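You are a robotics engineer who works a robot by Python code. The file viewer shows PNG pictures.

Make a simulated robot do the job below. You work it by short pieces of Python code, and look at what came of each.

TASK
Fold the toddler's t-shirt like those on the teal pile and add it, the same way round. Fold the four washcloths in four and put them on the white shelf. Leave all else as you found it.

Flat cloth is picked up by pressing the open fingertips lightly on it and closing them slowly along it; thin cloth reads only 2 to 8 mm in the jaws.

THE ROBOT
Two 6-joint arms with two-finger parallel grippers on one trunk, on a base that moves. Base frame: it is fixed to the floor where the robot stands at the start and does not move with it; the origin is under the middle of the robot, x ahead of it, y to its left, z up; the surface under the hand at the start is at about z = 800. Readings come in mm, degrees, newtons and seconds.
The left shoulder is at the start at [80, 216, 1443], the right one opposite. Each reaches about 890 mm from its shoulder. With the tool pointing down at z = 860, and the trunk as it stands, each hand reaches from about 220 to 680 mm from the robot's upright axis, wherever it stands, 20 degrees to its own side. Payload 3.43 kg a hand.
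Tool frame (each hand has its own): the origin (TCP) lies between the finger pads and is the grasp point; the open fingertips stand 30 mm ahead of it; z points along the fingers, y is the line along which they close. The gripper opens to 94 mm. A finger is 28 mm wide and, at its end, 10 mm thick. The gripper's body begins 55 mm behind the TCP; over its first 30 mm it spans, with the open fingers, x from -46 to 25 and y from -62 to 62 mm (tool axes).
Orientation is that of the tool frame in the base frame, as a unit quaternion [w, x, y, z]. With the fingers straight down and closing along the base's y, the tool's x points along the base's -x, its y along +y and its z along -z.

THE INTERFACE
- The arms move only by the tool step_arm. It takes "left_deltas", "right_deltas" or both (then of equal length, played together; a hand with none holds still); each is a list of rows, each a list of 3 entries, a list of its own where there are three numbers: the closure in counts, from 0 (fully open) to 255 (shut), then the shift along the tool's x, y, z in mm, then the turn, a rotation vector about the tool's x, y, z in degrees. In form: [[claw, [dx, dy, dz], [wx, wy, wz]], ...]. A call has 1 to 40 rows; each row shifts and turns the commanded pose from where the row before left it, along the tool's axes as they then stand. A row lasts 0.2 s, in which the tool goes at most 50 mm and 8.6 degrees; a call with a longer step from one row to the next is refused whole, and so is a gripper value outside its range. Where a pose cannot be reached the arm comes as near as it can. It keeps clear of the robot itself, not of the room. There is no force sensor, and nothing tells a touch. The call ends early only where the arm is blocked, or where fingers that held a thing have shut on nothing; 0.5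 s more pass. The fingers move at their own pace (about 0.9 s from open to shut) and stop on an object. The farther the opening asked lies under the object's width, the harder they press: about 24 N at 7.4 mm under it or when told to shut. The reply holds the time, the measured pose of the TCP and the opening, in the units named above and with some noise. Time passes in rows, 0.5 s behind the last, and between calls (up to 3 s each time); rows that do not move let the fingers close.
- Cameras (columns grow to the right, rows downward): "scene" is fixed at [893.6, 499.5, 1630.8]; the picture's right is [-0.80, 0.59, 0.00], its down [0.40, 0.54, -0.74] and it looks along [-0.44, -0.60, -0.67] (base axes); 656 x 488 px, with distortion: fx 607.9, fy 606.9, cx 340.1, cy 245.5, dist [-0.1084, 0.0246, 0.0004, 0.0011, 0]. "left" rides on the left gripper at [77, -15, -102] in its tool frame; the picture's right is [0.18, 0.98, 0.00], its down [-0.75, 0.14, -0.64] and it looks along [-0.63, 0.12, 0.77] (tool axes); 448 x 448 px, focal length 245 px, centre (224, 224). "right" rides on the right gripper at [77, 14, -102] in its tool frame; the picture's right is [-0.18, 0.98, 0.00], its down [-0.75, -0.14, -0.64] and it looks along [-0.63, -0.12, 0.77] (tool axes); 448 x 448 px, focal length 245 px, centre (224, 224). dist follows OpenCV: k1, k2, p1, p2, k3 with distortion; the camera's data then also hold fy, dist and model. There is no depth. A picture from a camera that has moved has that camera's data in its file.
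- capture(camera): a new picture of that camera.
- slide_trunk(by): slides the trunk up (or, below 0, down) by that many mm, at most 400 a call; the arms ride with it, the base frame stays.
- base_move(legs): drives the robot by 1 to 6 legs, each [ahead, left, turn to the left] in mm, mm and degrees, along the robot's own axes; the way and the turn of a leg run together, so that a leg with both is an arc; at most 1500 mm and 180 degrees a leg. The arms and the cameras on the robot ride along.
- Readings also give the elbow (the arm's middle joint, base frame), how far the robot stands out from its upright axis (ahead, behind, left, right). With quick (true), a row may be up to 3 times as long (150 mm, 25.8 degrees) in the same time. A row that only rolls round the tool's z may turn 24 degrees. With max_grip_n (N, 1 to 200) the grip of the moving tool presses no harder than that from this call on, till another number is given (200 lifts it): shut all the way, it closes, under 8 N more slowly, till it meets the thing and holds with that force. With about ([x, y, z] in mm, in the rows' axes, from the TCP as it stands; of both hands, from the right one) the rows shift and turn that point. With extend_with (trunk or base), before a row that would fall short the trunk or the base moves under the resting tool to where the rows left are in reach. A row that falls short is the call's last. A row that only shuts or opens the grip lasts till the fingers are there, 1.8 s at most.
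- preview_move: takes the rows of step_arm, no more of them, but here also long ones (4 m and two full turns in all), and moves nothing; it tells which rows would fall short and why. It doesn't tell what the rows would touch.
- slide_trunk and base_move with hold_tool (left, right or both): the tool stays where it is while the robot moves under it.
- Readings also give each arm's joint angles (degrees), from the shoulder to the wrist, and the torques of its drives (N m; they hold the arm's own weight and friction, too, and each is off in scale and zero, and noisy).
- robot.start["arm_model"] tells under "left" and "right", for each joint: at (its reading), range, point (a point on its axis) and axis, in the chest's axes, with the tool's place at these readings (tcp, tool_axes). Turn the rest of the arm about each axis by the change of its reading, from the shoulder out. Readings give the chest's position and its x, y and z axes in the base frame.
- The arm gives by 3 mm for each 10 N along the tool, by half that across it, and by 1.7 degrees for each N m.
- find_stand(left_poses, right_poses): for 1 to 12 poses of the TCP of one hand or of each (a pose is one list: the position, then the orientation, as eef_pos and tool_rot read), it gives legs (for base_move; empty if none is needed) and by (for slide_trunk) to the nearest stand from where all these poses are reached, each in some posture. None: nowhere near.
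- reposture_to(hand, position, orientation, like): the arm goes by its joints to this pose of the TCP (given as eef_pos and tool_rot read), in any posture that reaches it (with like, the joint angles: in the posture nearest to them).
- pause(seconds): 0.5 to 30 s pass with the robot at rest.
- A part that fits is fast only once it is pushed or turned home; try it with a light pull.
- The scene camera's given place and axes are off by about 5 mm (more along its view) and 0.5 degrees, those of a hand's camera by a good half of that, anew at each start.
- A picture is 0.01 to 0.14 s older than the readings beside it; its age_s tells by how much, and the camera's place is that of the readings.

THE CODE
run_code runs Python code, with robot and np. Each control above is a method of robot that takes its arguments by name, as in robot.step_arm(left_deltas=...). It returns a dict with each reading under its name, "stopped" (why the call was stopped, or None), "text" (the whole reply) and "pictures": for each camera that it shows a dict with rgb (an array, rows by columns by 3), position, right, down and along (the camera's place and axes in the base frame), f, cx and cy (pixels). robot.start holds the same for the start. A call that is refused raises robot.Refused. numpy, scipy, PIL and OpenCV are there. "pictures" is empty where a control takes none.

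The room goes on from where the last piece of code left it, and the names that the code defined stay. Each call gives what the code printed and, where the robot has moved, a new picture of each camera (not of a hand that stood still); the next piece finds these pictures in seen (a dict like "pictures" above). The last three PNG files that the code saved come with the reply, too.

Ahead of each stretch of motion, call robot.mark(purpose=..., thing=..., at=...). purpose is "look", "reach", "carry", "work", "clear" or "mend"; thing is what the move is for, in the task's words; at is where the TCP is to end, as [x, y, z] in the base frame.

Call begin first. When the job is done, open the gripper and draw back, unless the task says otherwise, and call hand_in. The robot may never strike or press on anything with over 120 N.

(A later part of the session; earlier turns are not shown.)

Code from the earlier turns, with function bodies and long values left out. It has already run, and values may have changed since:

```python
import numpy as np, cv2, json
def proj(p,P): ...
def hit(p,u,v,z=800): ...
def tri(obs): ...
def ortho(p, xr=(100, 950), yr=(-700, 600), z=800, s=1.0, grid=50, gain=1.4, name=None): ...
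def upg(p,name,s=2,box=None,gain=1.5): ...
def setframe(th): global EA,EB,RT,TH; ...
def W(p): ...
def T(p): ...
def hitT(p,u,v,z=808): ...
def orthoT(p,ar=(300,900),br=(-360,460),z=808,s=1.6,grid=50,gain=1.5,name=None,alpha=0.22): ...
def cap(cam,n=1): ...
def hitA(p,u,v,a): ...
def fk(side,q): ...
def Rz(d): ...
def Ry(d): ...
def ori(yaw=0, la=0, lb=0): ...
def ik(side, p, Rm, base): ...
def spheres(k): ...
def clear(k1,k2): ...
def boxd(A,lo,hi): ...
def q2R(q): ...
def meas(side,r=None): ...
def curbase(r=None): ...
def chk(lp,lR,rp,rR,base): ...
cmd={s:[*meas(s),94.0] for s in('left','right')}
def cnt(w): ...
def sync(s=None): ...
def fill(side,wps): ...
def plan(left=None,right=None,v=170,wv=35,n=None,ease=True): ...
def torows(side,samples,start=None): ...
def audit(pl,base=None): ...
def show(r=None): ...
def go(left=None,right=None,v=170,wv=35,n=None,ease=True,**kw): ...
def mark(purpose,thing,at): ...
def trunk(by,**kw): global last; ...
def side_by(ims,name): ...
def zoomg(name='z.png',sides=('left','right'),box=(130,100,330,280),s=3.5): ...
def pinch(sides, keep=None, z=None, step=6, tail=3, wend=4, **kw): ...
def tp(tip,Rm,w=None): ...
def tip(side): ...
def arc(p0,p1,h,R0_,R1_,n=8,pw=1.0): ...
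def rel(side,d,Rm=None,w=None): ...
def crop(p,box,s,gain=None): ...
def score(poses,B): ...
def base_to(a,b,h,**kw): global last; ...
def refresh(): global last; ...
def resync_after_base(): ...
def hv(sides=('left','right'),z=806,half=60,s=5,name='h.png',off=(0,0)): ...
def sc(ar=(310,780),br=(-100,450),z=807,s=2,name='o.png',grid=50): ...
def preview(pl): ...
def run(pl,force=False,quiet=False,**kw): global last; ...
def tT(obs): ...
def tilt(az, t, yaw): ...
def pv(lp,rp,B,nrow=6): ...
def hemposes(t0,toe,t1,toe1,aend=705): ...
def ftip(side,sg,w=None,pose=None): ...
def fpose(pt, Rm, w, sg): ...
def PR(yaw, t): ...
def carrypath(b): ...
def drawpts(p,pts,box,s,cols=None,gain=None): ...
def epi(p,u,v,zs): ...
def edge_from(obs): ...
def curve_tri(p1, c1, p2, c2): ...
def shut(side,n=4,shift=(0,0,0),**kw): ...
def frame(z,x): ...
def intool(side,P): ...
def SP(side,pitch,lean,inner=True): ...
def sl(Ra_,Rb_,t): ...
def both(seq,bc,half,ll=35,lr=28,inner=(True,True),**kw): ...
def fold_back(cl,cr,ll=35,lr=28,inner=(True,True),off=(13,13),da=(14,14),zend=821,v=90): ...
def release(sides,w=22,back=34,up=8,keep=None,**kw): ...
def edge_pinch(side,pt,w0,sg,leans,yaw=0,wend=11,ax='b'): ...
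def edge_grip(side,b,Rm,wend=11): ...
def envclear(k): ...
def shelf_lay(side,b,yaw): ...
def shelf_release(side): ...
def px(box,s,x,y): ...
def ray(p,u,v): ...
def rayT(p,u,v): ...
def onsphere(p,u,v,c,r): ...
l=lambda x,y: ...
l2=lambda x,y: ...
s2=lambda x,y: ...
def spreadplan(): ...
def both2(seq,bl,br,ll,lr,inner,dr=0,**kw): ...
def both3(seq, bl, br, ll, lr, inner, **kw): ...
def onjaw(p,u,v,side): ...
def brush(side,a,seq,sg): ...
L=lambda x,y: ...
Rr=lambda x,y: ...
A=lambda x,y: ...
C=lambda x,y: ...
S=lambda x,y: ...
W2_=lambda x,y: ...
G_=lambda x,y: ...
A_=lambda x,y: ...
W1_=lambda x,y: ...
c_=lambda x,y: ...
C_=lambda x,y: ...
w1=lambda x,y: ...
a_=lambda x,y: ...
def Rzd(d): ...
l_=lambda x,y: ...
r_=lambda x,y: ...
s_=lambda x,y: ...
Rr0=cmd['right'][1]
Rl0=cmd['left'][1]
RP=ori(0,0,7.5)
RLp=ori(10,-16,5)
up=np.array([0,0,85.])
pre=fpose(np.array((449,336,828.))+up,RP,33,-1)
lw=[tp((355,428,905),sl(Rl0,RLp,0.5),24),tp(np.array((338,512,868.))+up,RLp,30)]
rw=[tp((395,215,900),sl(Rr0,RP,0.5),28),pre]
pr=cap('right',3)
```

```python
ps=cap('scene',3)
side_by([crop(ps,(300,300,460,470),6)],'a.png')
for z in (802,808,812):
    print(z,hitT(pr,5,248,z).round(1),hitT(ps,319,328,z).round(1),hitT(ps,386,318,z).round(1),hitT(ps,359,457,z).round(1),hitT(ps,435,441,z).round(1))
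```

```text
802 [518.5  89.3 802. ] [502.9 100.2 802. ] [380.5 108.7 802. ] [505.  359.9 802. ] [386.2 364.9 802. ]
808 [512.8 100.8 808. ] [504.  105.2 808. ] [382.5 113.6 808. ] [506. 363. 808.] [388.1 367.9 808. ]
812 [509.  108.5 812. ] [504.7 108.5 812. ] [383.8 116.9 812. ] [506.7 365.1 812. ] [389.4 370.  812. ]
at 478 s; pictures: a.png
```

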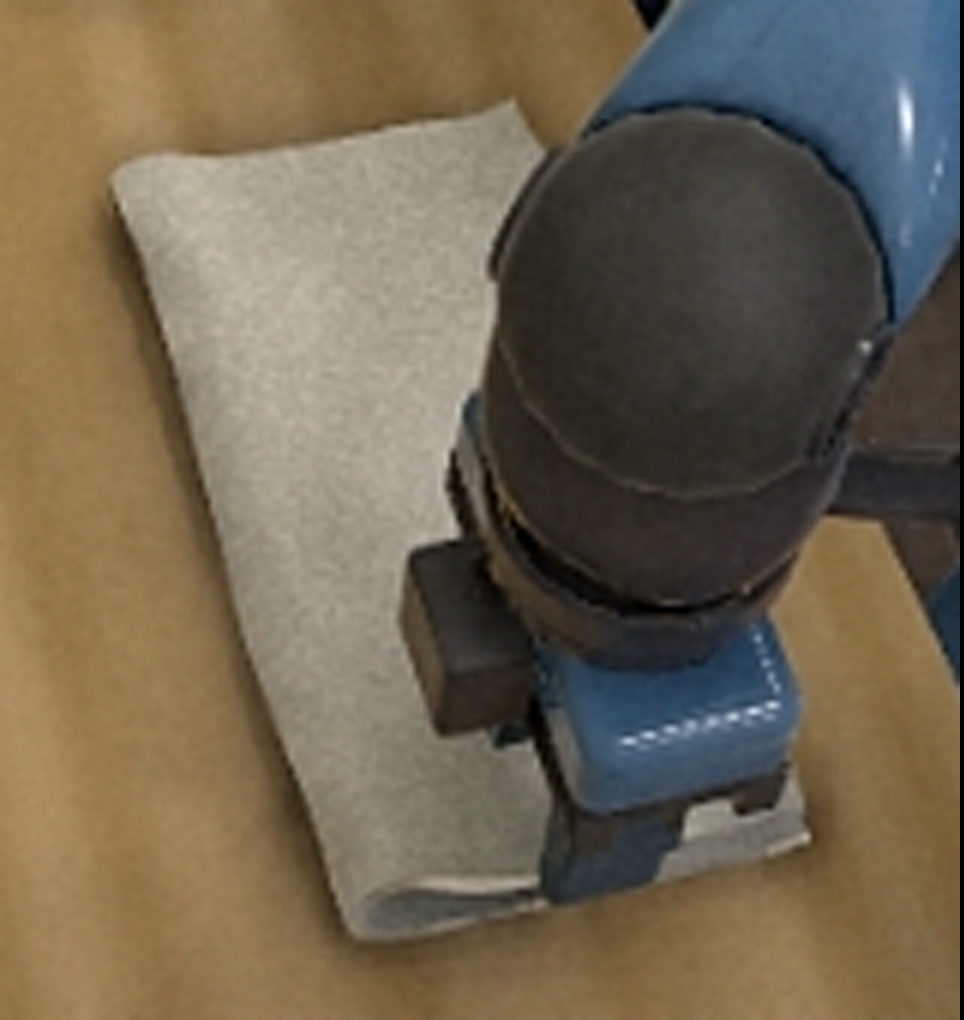

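```python
print(hitT(ps,350,325,806).round(1),hitT(ps,365,322,806).round(1))
pt=np.array((449,366.5-29.5,805.2))
mark('reach','left end of the white washcloth',pt+[0,8,30])
go(right=[fpose(pt+np.array([0,0.5,8]),RP,33,-1),fpose(pt,RP,33,-1)],v=45)
edge_pinch('right',pt,33,-1,[8.5,9.5,10.5,11,11,11])
pr=cap('right',2)
side_by([crop(pr,(100,30,340,280),4)],'a.png')
```

```text
[448.8 111.  806. ] [421.  111.2 806. ]
audit (array([21.,  9., 67., 63., 61.]), array([0, 3, 0, 0, 2]), 4)
left [329.1 514.1 897. ] err [-0.6 -0.5  0.2] ang 0.4 w 30.0 tq [-0.18, 5.26, -0.55, 7.74, 0.39, 0.16, -0.04]
right [449.2 357.9 834. ] err [0.2 0.6 1.2] ang 0.1 w 31.9 tq [-0.19, 12.35, -0.04, 6.37, -0.01, 0.23, 0.06]
base [ -55.4  233.7    0.2 1394.4] stopped None t 479.2
audit (array([21.,  8., 71., 63., 62.]), array([0, 2, 0, 0, 0]), 7)
left [329.1 514.2 896.9] err [-0.7 -0.4  0.1] ang 0.4 w 30.0 tq [0.01, 5.38, -0.55, 8.4, 0.34, 0.11, 0.0]
right [449.4 348.7 834.6] err [0.4 0.6 1. ] ang 0.3 w 7.8 tq [0.28, 12.0, -0.14, 6.13, -0.07, -0.13, 0.0]
base [ -55.5  233.8    0.2 1394.3] stopped None t 486.0
at 486 s; pictures: scene, right, a.png
```

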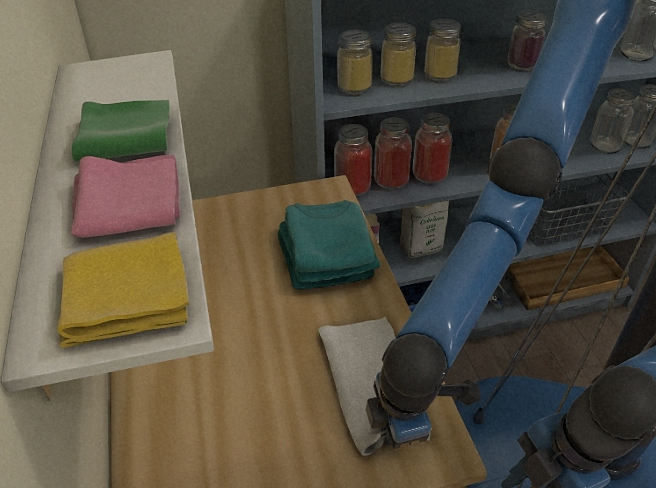

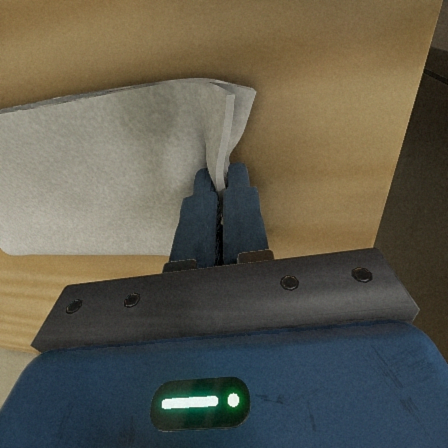

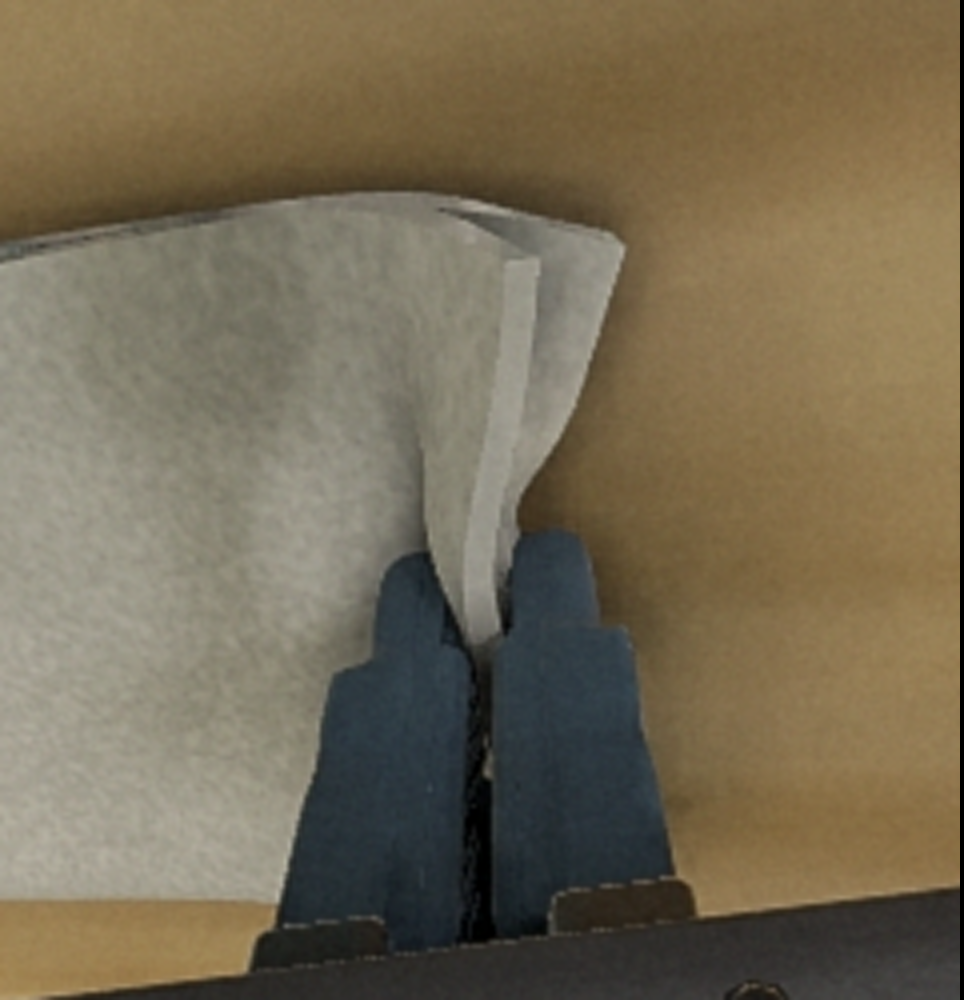

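```python
wps=arc(tip('right'),np.array((443,142,828.)),66,cmd['right'][1],ori(0,0,-38),8,0.85)
mark('work','second fold of the white washcloth',wps[-1][0])
go(right=wps,v=110)
pr=cap('right',3); ps=cap('scene',3)
side_by([crop(pr,(60,20,400,280),3),crop(ps,(290,280,430,420),5)],'a.png')
```

```text
audit (array([21., 12., 76., 63., 14.]), array([ 0,  0,  0,  0, 13]), 14)
left [329.3 514.1 896.7] err [-0.4 -0.5 -0.1] ang 0.4 w 30.0 tq [-0.17, 5.68, -0.14, 7.97, 0.34, 0.12, 0.01]
right [442.9 123.5 851. ] err [-0.1 -0.  -0.6] ang 0.2 w 7.3 tq [0.18, 8.3, -0.05, 7.48, 0.52, 0.04, 0.0]
base [ -55.   233.8    0.2 1394.3] stopped None t 489.2
at 489 s; pictures: scene, right, a.png
```

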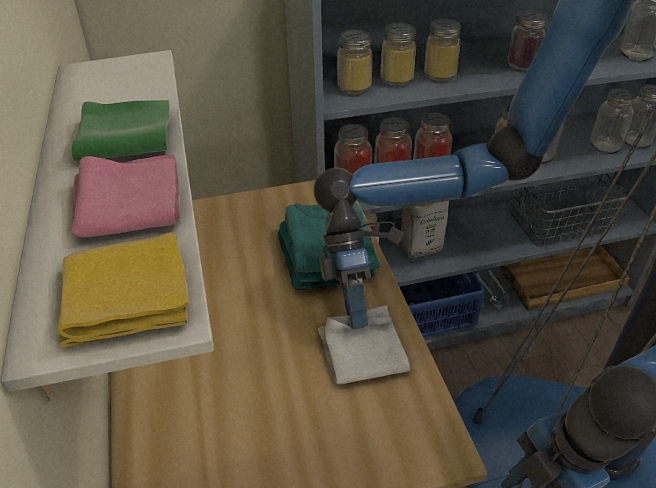

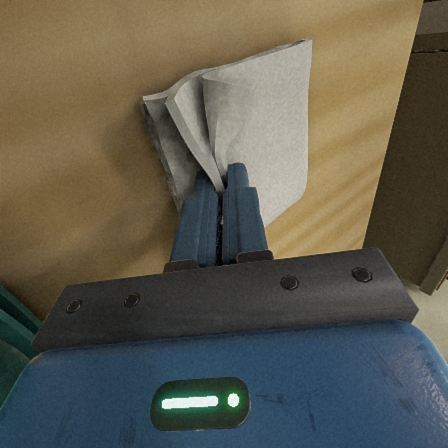

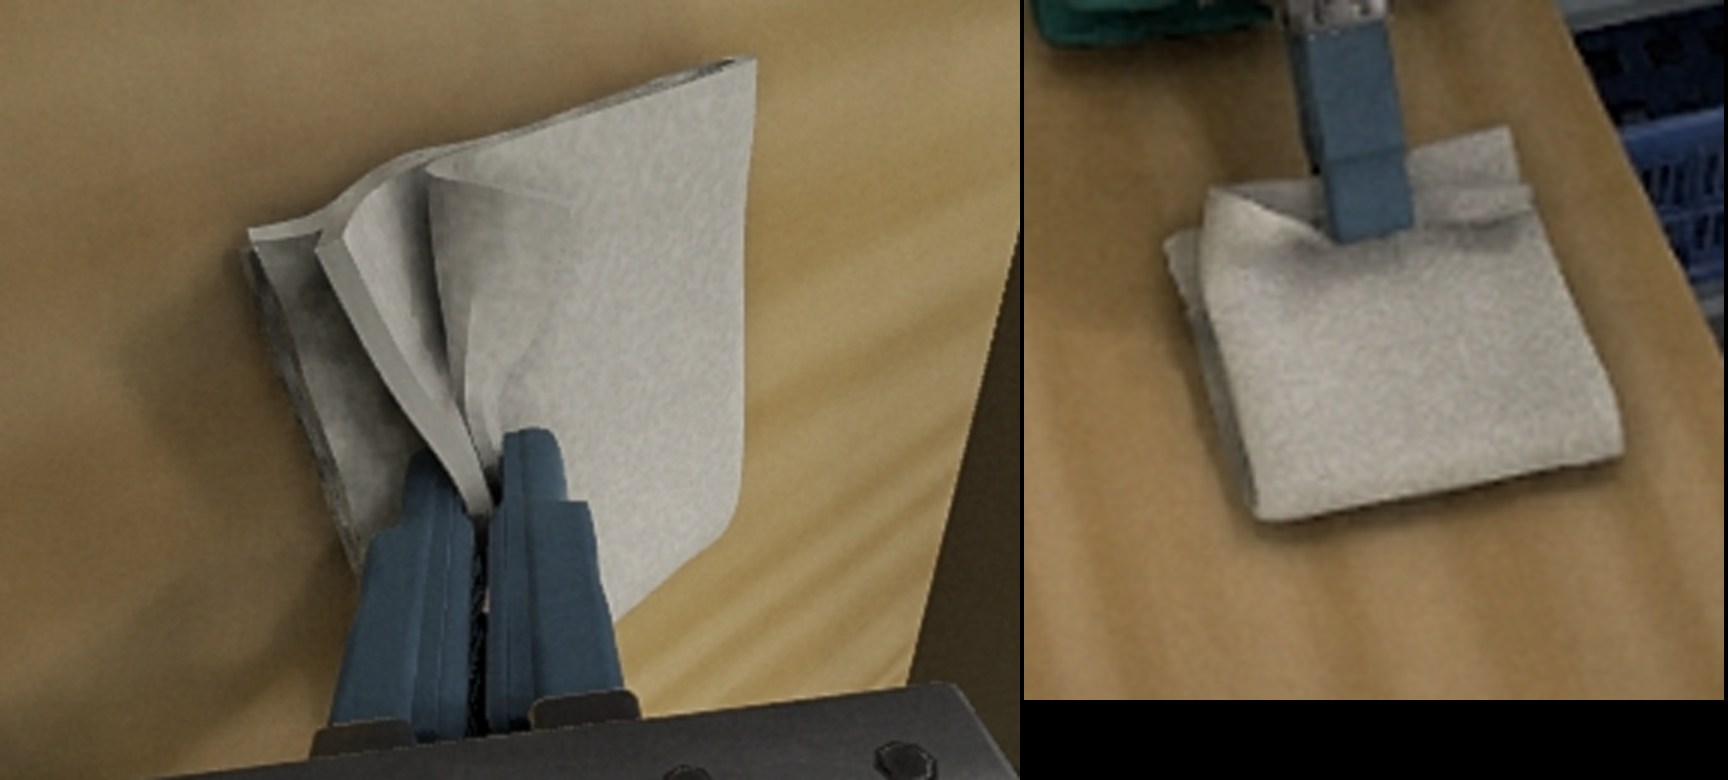

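```python
for u,v,z in [(141,104,802),(160,160,802),(178,207,802),(143,96,808),(312,40,812),(308,180,812)]:
    print(u,v,hitT(pr,u,v,z).round(1))
print(tT([(pr,167,97),(ps,290+(1508-1024)/5,280+127/5)]))
print(tT([(pr,203.5,77),(ps,290+(1530-1024)/5,280+186/5)]))
print(tip('right'))
```

```text
141 104 [391.6 118.4 802. ]
160 160 [422.9 117.3 802. ]
178 207 [458.3 117.5 802. ]
143 96 [387.5 118.8 808. ]
312 40 [387.7 243.9 812. ]
308 180 [497.8 245.7 812. ]
(array([384.1, 115.3, 843.7]), [[0.0, -1.6], [-0.3, -0.0]])
(array([383. , 137.7, 836.7]), [[0.1, -1.3], [-0.3, 0.0]])
[443. 142. 828.]
at 489 s; pictures: none, as the robot has not moved
```

```python
d=-8
seq=[(154,830,-34,14),(156,829,-27,24),(156,827.5,-19,30),(152,827,-11,30),(143,827,-3,30),(131,827,3,30),(119,828,7,30)]
mark('clear','white washcloth',(443,119+d+18,858))
brush('right',443,[(b+d,z,l,w) for b,z,l,w in seq],1)
pr=cap('right',3); ps=cap('scene',3)
side_by([crop(pr,(100,20,440,280),3),crop(ps,(290,280,430,420),5)],'a.png')
```

```text
audit (array([ 21.,  14., 298.,  63.,  18.]), array([0, 6, 5, 0, 0]), 7)
left [329.3 514.1 896.8] err [-0.4 -0.5 -0. ] ang 0.4 w 30.0 tq [-0.43, 5.2, 0.07, 8.1, 0.35, 0.09, -0.03]
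right [443.5  99.2 859. ] err [ 0.5 -0.6 -0.6] ang 0.2 w 30.2 tq [-0.17, 8.6, -0.2, 7.62, -0.14, -0.18, -0.01]
base [ -55.   233.6    0.2 1394.3] stopped None t 491.0
at 491 s; pictures: scene, right, a.png
```

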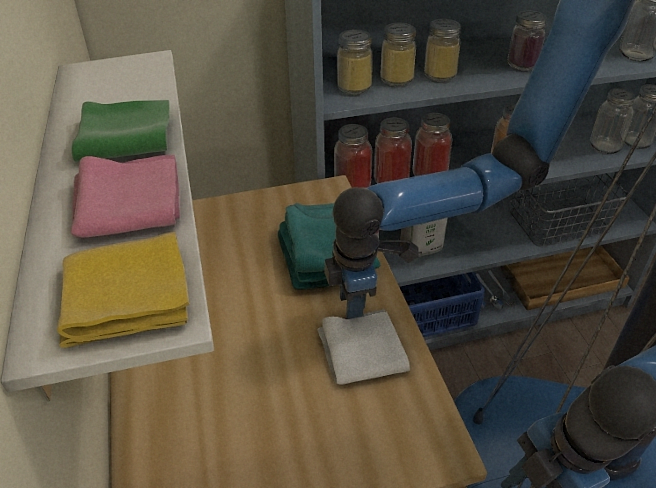

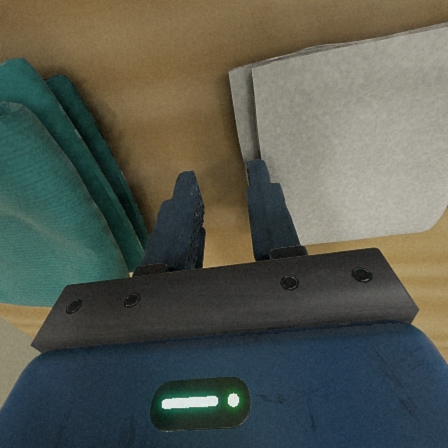

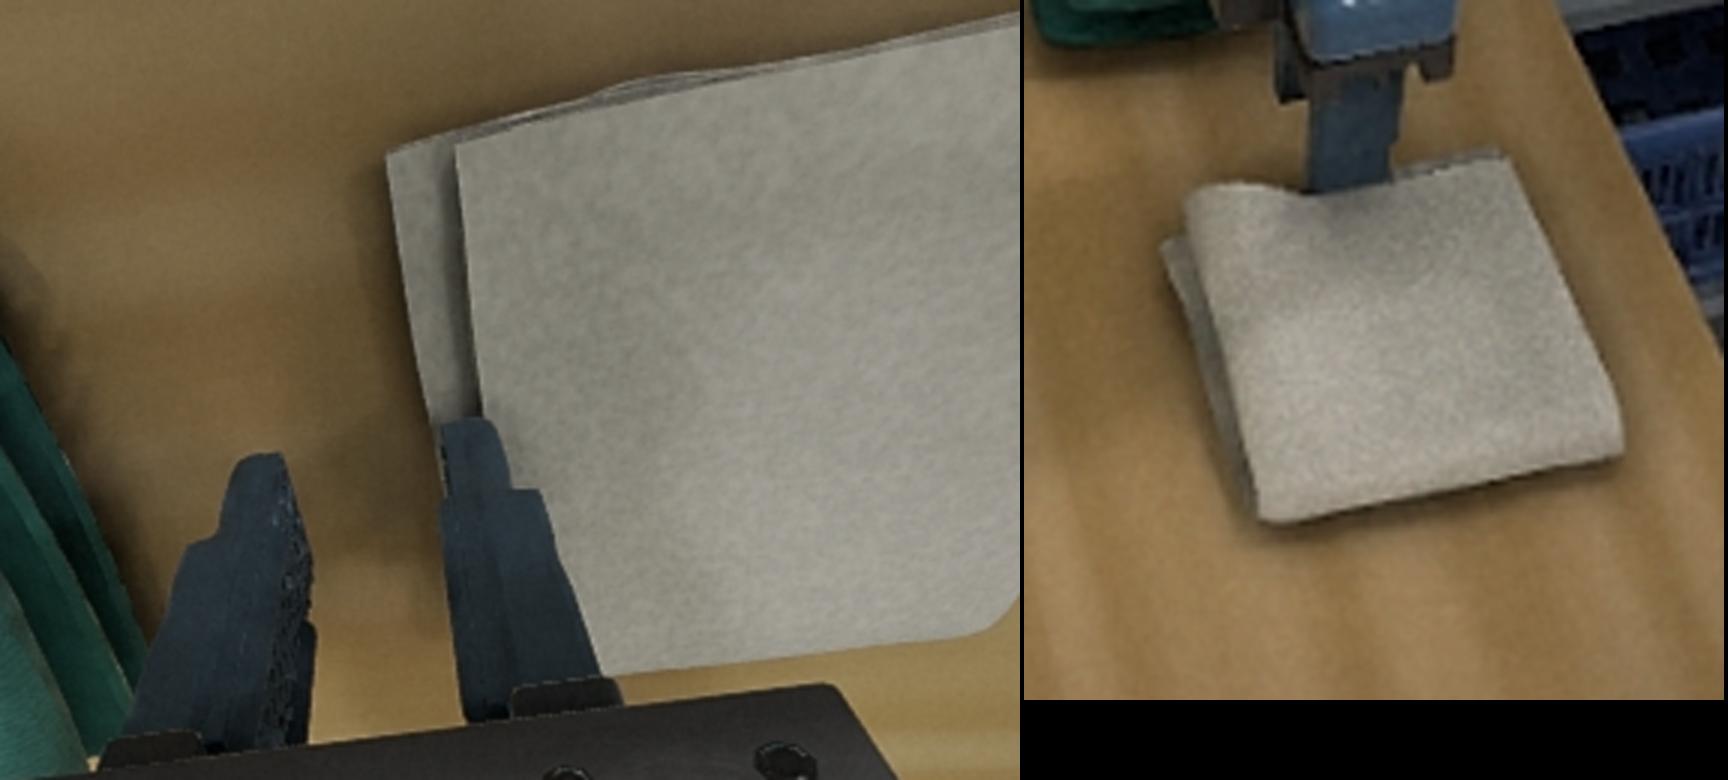

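```python
for u,v,z in [(229,72,806),(252,69,814),(259,150,816),(243,150,806),(440,27,814)]:
    print(u,v,hitT(pr,u,v,z).round(1))
bC=182; RE0=ori(-90,-20,0); RE=ori(-90,-42,0)
pre=fpose((415,bC,845),RE0,92,1)
mark('reach','near edge of the folded white washcloth',pre[0])
run(plan(right=[tp((439,101,856),ori(-8,-2,6),32),tp((415,143,872),ori(-50,-12,3),60),pre],v=150,wv=42))
pr=cap('right',3); ps=cap('scene',3)
side_by([crop(pr,(0,0,448,300),3)],'a.png')
```

```text
229 72 [388.8 105.3 806. ]
252 69 [388.3 118.1 814. ]
259 150 [430.5 117.6 816. ]
243 150 [433.6 106.8 806. ]
440 27 [386.3 199.  814. ]
audit (array([ 21.,  11., 170.,  63.,  67.]), array([ 0,  1, 12,  0,  0]), 13)
left [329.2 514.1 896.8] err [-0.5 -0.5 -0. ] ang 0.4 w 30.0 tq [0.01, 5.17, -0.08, 7.91, 0.26, 0.16, 0.05]
right [361.7 182.  856.9] err [ 0.2  0.  -0.6] ang 0.3 w 90.3 tq [-0.04, 4.35, -0.23, 8.62, -0.09, 0.57, -0.03]
base [ -55.2  233.6    0.2 1394.3] stopped None t 494.0
at 494 s; pictures: scene, right, a.png
```

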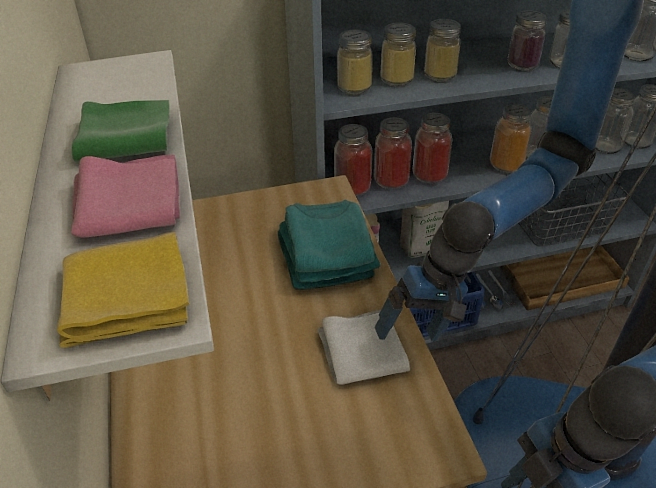

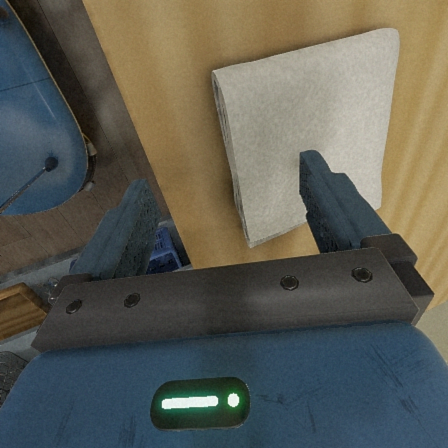

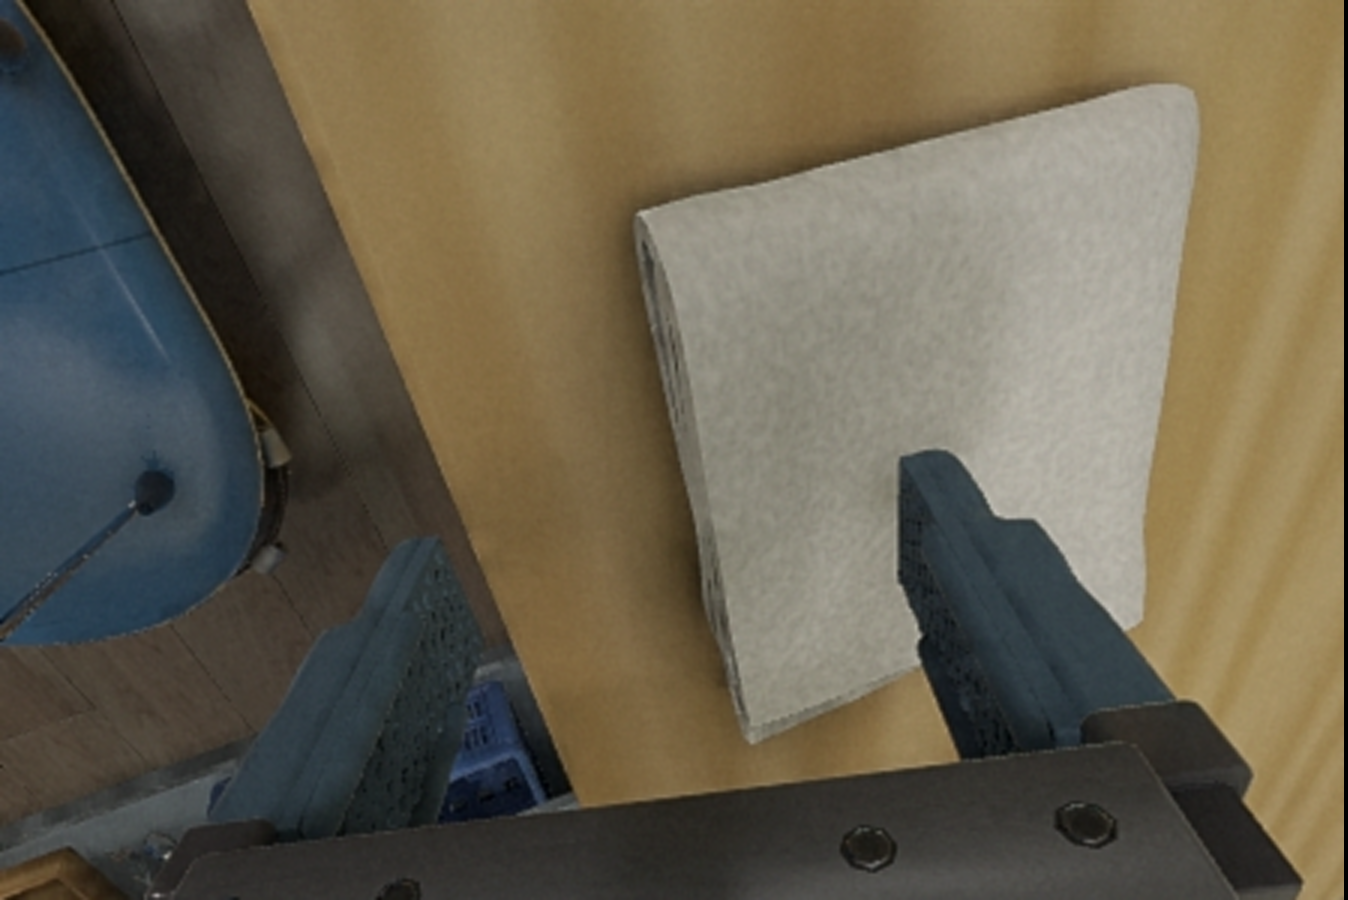

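```python
for u,v,z in [(212,72,812),(216,110,802),(224,137,802),(233,185,802),(238,212,802),(250,247,806),(250,242,814),(232,150,815),(392,29,815),(381,205,820),(300,49,812)]:
    print(u,v,hitT(pr,u,v,z).round(1))
```

```text
212 72 [383.6 238.8 812. ]
216 110 [384.6 217.4 802. ]
224 137 [386.4 199.7 802. ]
233 185 [386.3 162.3 802. ]
238 212 [386.2 136.2 802. ]
250 247 [390.  96. 806.]
250 242 [388.2 110.3 814. ]
232 150 [386.1 195.1 815. ]
392 29 [499.  235.5 815. ]
381 205 [522.9  95.8 820. ]
300 49 [437.3 238.1 812. ]
at 494 s; pictures: none, as the robot has not moved
```

```python
bC=176
mark('reach','near edge of the folded white washcloth',fpose((408,bC,811),ori(-90,-22,0),92,1)[0])
go(right=[fpose((408,bC,825),ori(-90,-21,0),92,1),fpose((408,bC,811),ori(-90,-22,0),92,1)],v=60)
mark('carry','folded white washcloth to the table edge',fpose((338,bC,811),RE,76,1)[0])
go(right=[fpose((391,bC,811),ori(-90,-29,0),88,1),fpose((368,bC,811),ori(-90,-37,0),81,1),fpose((338,bC,811),RE,76,1)],v=70,wv=25)
pr=cap('right',3); ps=cap('scene',3)
side_by([crop(pr,(100,0,448,300),3),crop(ps,(320,270,470,420),5)],'a.png')
```

```text
audit (array([ 21.,  33., 172.,  63.,  52.]), array([0, 0, 0, 0, 4]), 5)
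left [328.8 514.1 897. ] err [-1.  -0.5  0.2] ang 0.5 w 30.0 tq [-0.61, 5.88, -0.39, 7.26, 0.39, 0.17, -0.01]
right [354.3 176.1 822.9] err [0.2 0.1 1.3] ang 0.5 w 90.6 tq [-0.07, 2.77, -0.32, 6.77, -0.06, 0.12, 0.08]
base [ -56.   233.7    0.2 1394.4] stopped None t 495.3
audit (array([ 21.,  17., 182.,  63.,  52.]), array([0, 6, 0, 0, 0]), 7)
left [329.1 514.1 896.8] err [-0.6 -0.5 -0. ] ang 0.4 w 30.0 tq [-0.52, 5.52, 0.07, 8.27, 0.37, 0.02, -0.02]
right [290.1 176.2 808.4] err [0.4 0.2 0.5] ang 0.6 w 77.3 tq [-0.33, 0.73, -0.2, 6.23, -0.09, -0.07, 0.07]
base [ -55.4  233.6    0.2 1394.3] stopped None t 497.0
at 497 s; pictures: scene, right, a.png
```

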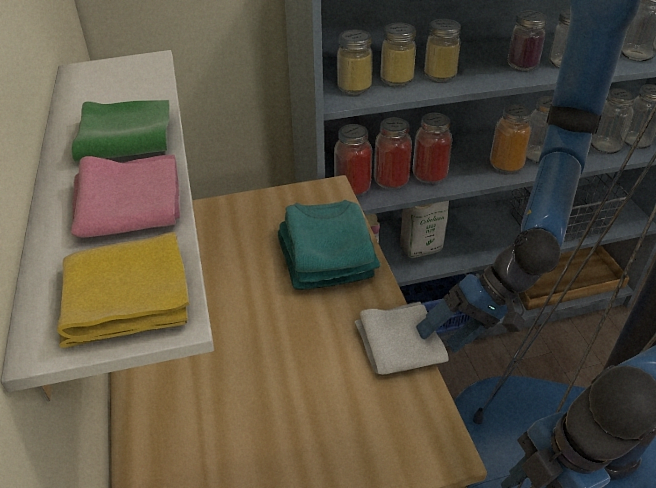

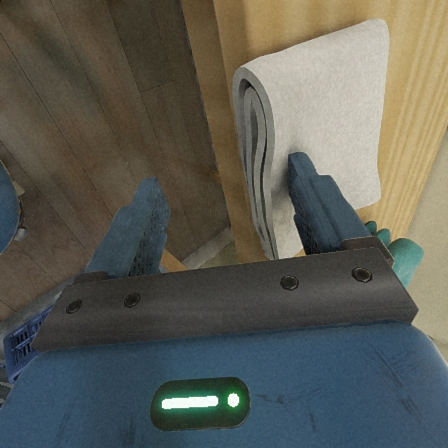

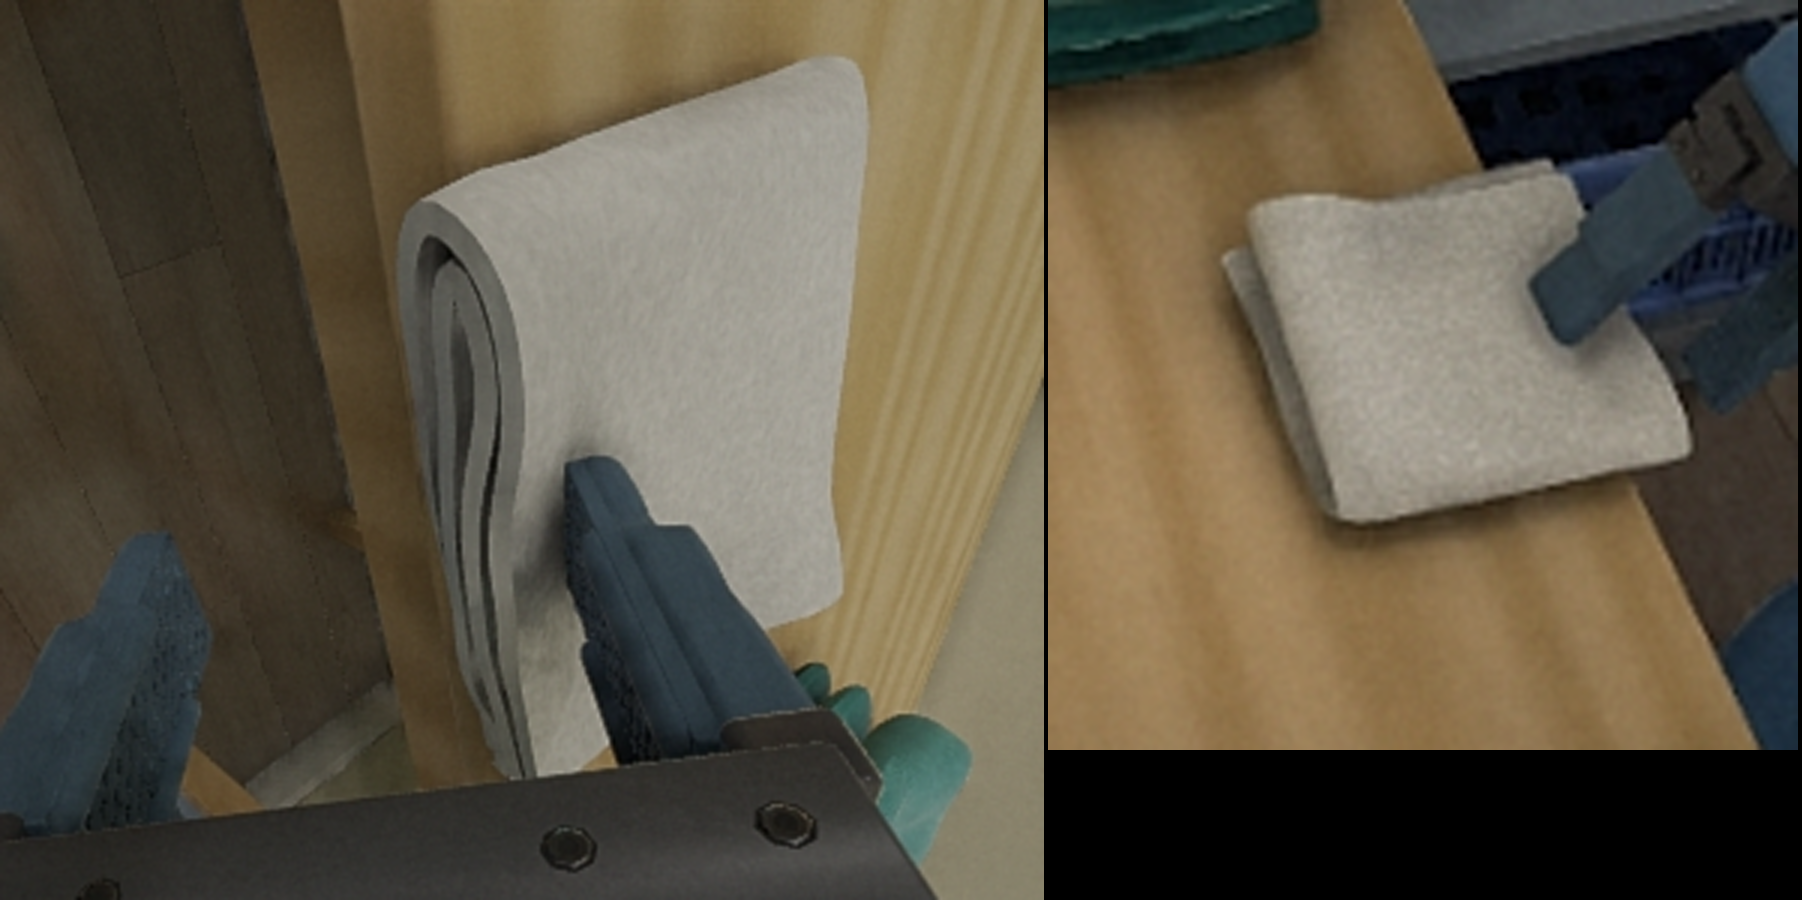

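```python
mark('reach','edge of the folded white washcloth',(313,bC,828))
edge_grip('right',bC,RE)
pr=cap('right',3); ps=cap('scene',3)
side_by([crop(pr,(100,0,448,300),3),crop(ps,(30,40,230,260),4)],'a.png')
for u,v in [(83,102),(169,101),(168,153),(73,160)]:
    print(hitT(ps,u,v,1182).round(0))
for u,v in [(58,68),(172,51)]:
    print(hitT(ps,u,v,1170).round(0))
for bS in (-160,-170):
  for tt,t in [((615,bS+6,1322),60),((740,bS,1316),60),((824,bS,1300),60),((816,bS,1281),60),((750,bS,1222),65),((712,bS,1191),69),((630,bS,1199),69)]:
    q=tp(tt,ori(-90,-t,0),0)
    print(bS,tt,chk(cmd['left'][0],cmd['left'][1],q[0],q[1],curbase()))
```

```text
audit (array([ 21.,  20., 192.,  63.,  67.]), array([0, 0, 4, 0, 3]), 10)
left [329.1 514.2 896.8] err [-0.7 -0.4 -0. ] ang 0.4 w 30.0 tq [-0.01, 5.49, 0.29, 8.25, 0.32, 0.13, 0.06]
right [315.1 176.5 832.1] err [1.1 0.5 2.1] ang 0.6 w 10.6 tq [0.04, -0.37, -0.08, 5.36, 0.23, -0.42, 0.01]
base [ -55.4  233.8    0.2 1394.3] stopped None t 499.9
[ 820. -122. 1182.]
[ 688.  -84. 1182.]
[ 696.   65. 1182.]
[ 824.   46. 1182.]
[ 878. -294. 1170.]
[ 675. -301. 1170.]
-160 (615, -154, 1322) (array([ 21.,  14., 335.,  63., 154.]), array([ 18., -14.,   0., 121.,  10., -94.,  -6.]), array([  24.,   43.,    0.,  116.,   21., -101.,   82.]))
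-160 (740, -160, 1316) (array([ 21.,  32., 335.,  63., 122.]), array([ 18., -14.,   0., 121.,  10., -94.,  -6.]), array([ 19.,  54.,   0.,  88.,  17., -83.,  78.]))
-160 (824, -160, 1300) (array([ 21.,  31., 335.,  63.,  38.]), array([ 18., -14.,   0., 121.,  10., -94.,  -6.]), array([ 17.,  63.,   0.,  62.,  16., -67.,  75.]))
-160 (816, -160, 1281) (array([ 21.,  35., 335.,  63.,  46.]), array([ 18., -14.,   0., 121.,  10., -94.,  -6.]), array([ 17.,  60.,   0.,  65.,  16., -67.,  75.]))
-160 (750, -160, 1222) (array([ 21.,  49., 335.,  63.,  36.]), array([ 18., -14.,   0., 121.,  10., -94.,  -6.]), array([ 19.,  42.,   0.,  86.,  19., -66.,  74.]))
-160 (712, -160, 1191) (array([ 21.,  52., 335.,  63.,   7.]), array([ 18., -14.,   0., 121.,  10., -94.,  -6.]), array([ 21.,  33.,   0.,  95.,  22., -62.,  71.]))
-160 (630, -160, 1199) (array([ 21.,  34., 335.,  63.,  46.]), array([ 18., -14.,   0., 121.,  10., -94.,  -6.]), array([ 25.,  24.,   0., 113.,  24., -71.,  72.]))
-170 (615, -164, 1322) (array([ 21.,  15., 335.,  63., 149.]), array([ 18., -14.,   0., 121.,  10., -94.,  -6.]), array([  25.,   44.,    0.,  115.,   22., -100.,   81.]))
-170 (740, -170, 1316) (array([ 21.,  32., 335.,  63., 122.]), array([ 18., -14.,   0., 121.,  10., -94.,  -6.]), array([ 20.,  54.,   0.,  87.,  18., -83.,  77.]))
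-170 (824, -170, 1300) (array([ 21.,  29., 335.,  63.,  38.]), array([ 18., -14.,   0., 121.,  10., -94.,  -6.]), array([ 18.,  64.,   0.,  61.,  17., -67.,  74.]))
-170 (816, -170, 1281) (array([ 21.,  33., 335.,  63.,  46.]), array([ 18., -14.,   0., 121.,  10., -94.,  -6.]), array([ 18.,  61.,   0.,  64.,  17., -67.,  74.]))
-170 (750, -170, 1222) (array([ 21.,  49., 335.,  63.,  36.]), array([ 18., -14.,   0., 121.,  10., -94.,  -6.]), array([ 20.,  43.,   0.,  86.,  20., -66.,  73.]))
-170 (712, -170, 1191) (array([ 21.,  53., 335.,  63.,   7.]), array([ 18., -14.,   0., 121.,  10., -94.,  -6.]), array([ 22.,  33.,   0.,  94.,  23., -62.,  70.]))
-170 (630, -170, 1199) (array([ 21.,  35., 335.,  63.,  46.]), array([ 18., -14.,   0., 121.,  10., -94.,  -6.]), array([ 26.,  24.,   0., 112.,  26., -71.,  71.]))
at 500 s; pictures: scene, right, a.png
```

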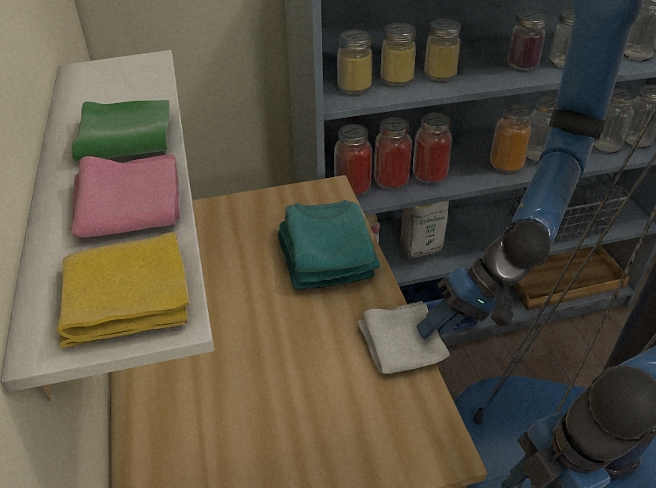

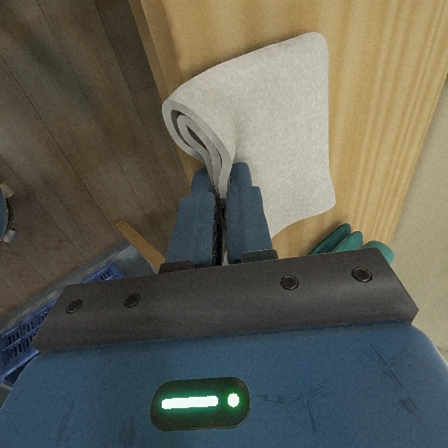

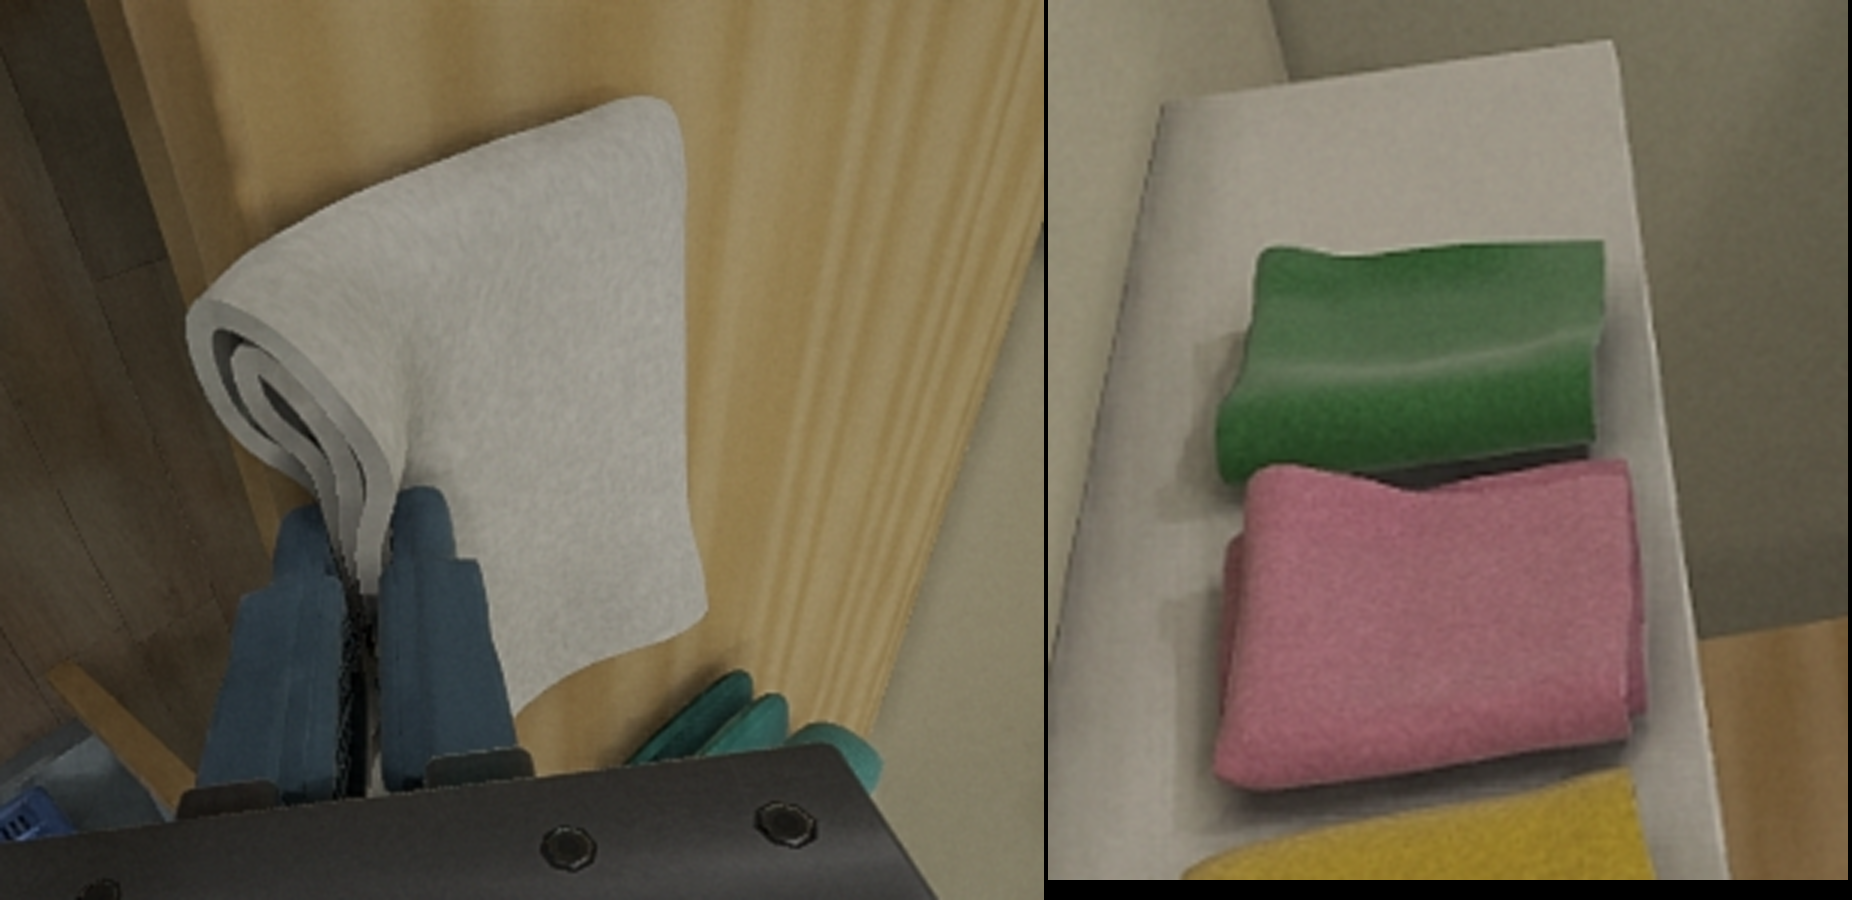

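```python
bS=-168; ONSHELF=True
mark('carry','folded white washcloth to the white shelf',tp((712,bS,1191),ori(-90,-69,0),0)[0])
go(right=[tp(tt,ori(-90,-t,0),0) for tt,t in [((352,bC,860),44),((425,148,1000),50),((525,-10,1200),56),((615,bS+6,1322),60)]],v=190)
pr=cap('right',2); ps=cap('scene',2)
side_by([crop(pr,(0,0,448,448),2),crop(ps,(30,0,330,220),3)],'a.png')
```

```text
audit (array([ 21.,   6., 184.,  63.,  83.]), array([ 0, 11,  2,  0,  0]), 20)
left [329.4 514.  896.7] err [-0.4 -0.6 -0.1] ang 0.4 w 30.0 tq [-0.1, 5.97, -0.67, 8.07, 0.34, 0.07, 0.03]
right [ 588.8 -163.2 1336.5] err [-0.2 -1.2 -0.5] ang 0.2 w 9.8 tq [0.4, 12.24, -0.18, 5.52, 0.23, 1.73, 0.06]
base [ -54.9  233.6    0.2 1394.3] stopped None t 504.4
at 505 s; pictures: scene, right, a.png
```

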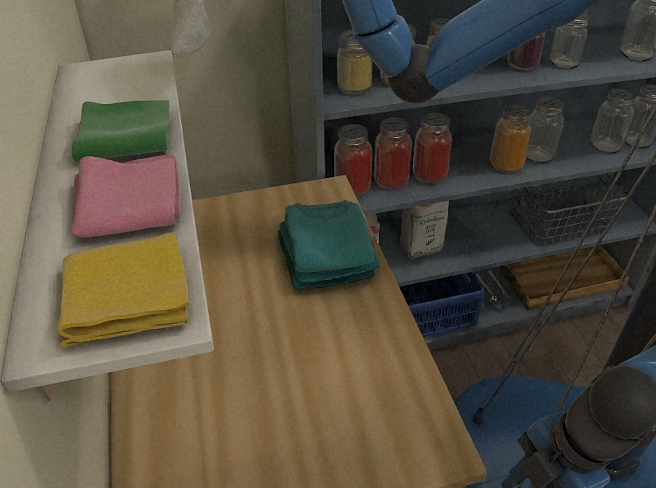

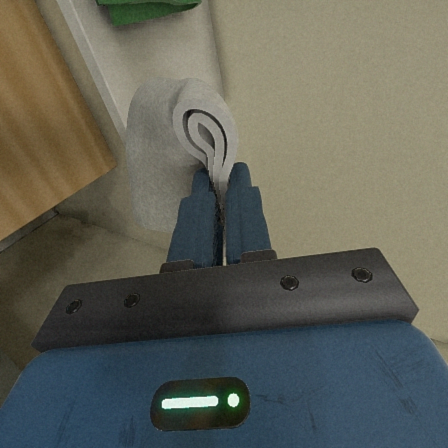

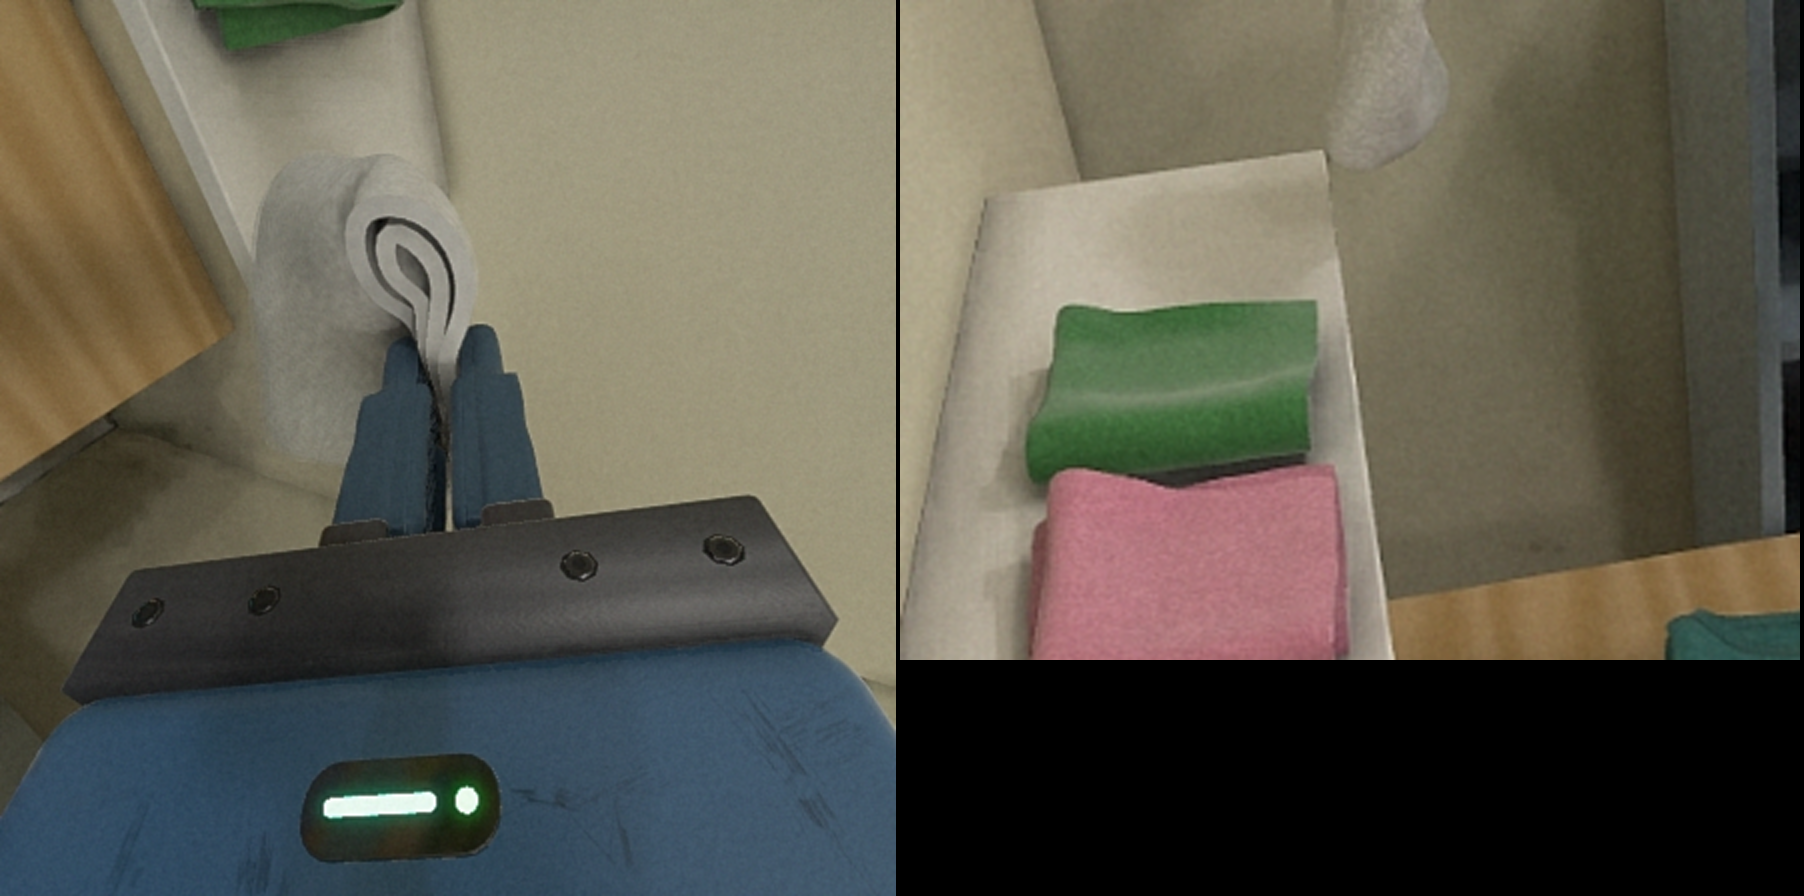

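```python
print(hitT(pr,113,25,1174).round(0),hitT(pr,198,4,1178).round(0))
run(shelf_lay('right',bS,-90))
pr=cap('right',2); ps=cap('scene',2)
side_by([crop(pr,(0,0,448,448),2),crop(ps,(30,0,330,220),3)],'a.png')
```

```text
[ 705.  -71. 1174.] [ 839.  -66. 1178.]
audit (array([ 21.,  16., 335.,  63.,  31.]), array([ 0,  0,  0,  0, 13]), 16)
left [329.4 514.1 896.8] err [-0.3 -0.4 -0. ] ang 0.4 w 30.0 tq [-0.1, 4.93, 0.1, 7.96, 0.3, 0.19, 0.0]
right [ 683.6 -168.  1200.8] err [-0.3 -0.  -1. ] ang 0.3 w 9.7 tq [-0.04, 13.03, -0.2, 8.03, 0.26, 1.54, 0.06]
base [ -54.9  233.7    0.2 1394.3] stopped None t 508.7
at 509 s; pictures: scene, right, a.png
```

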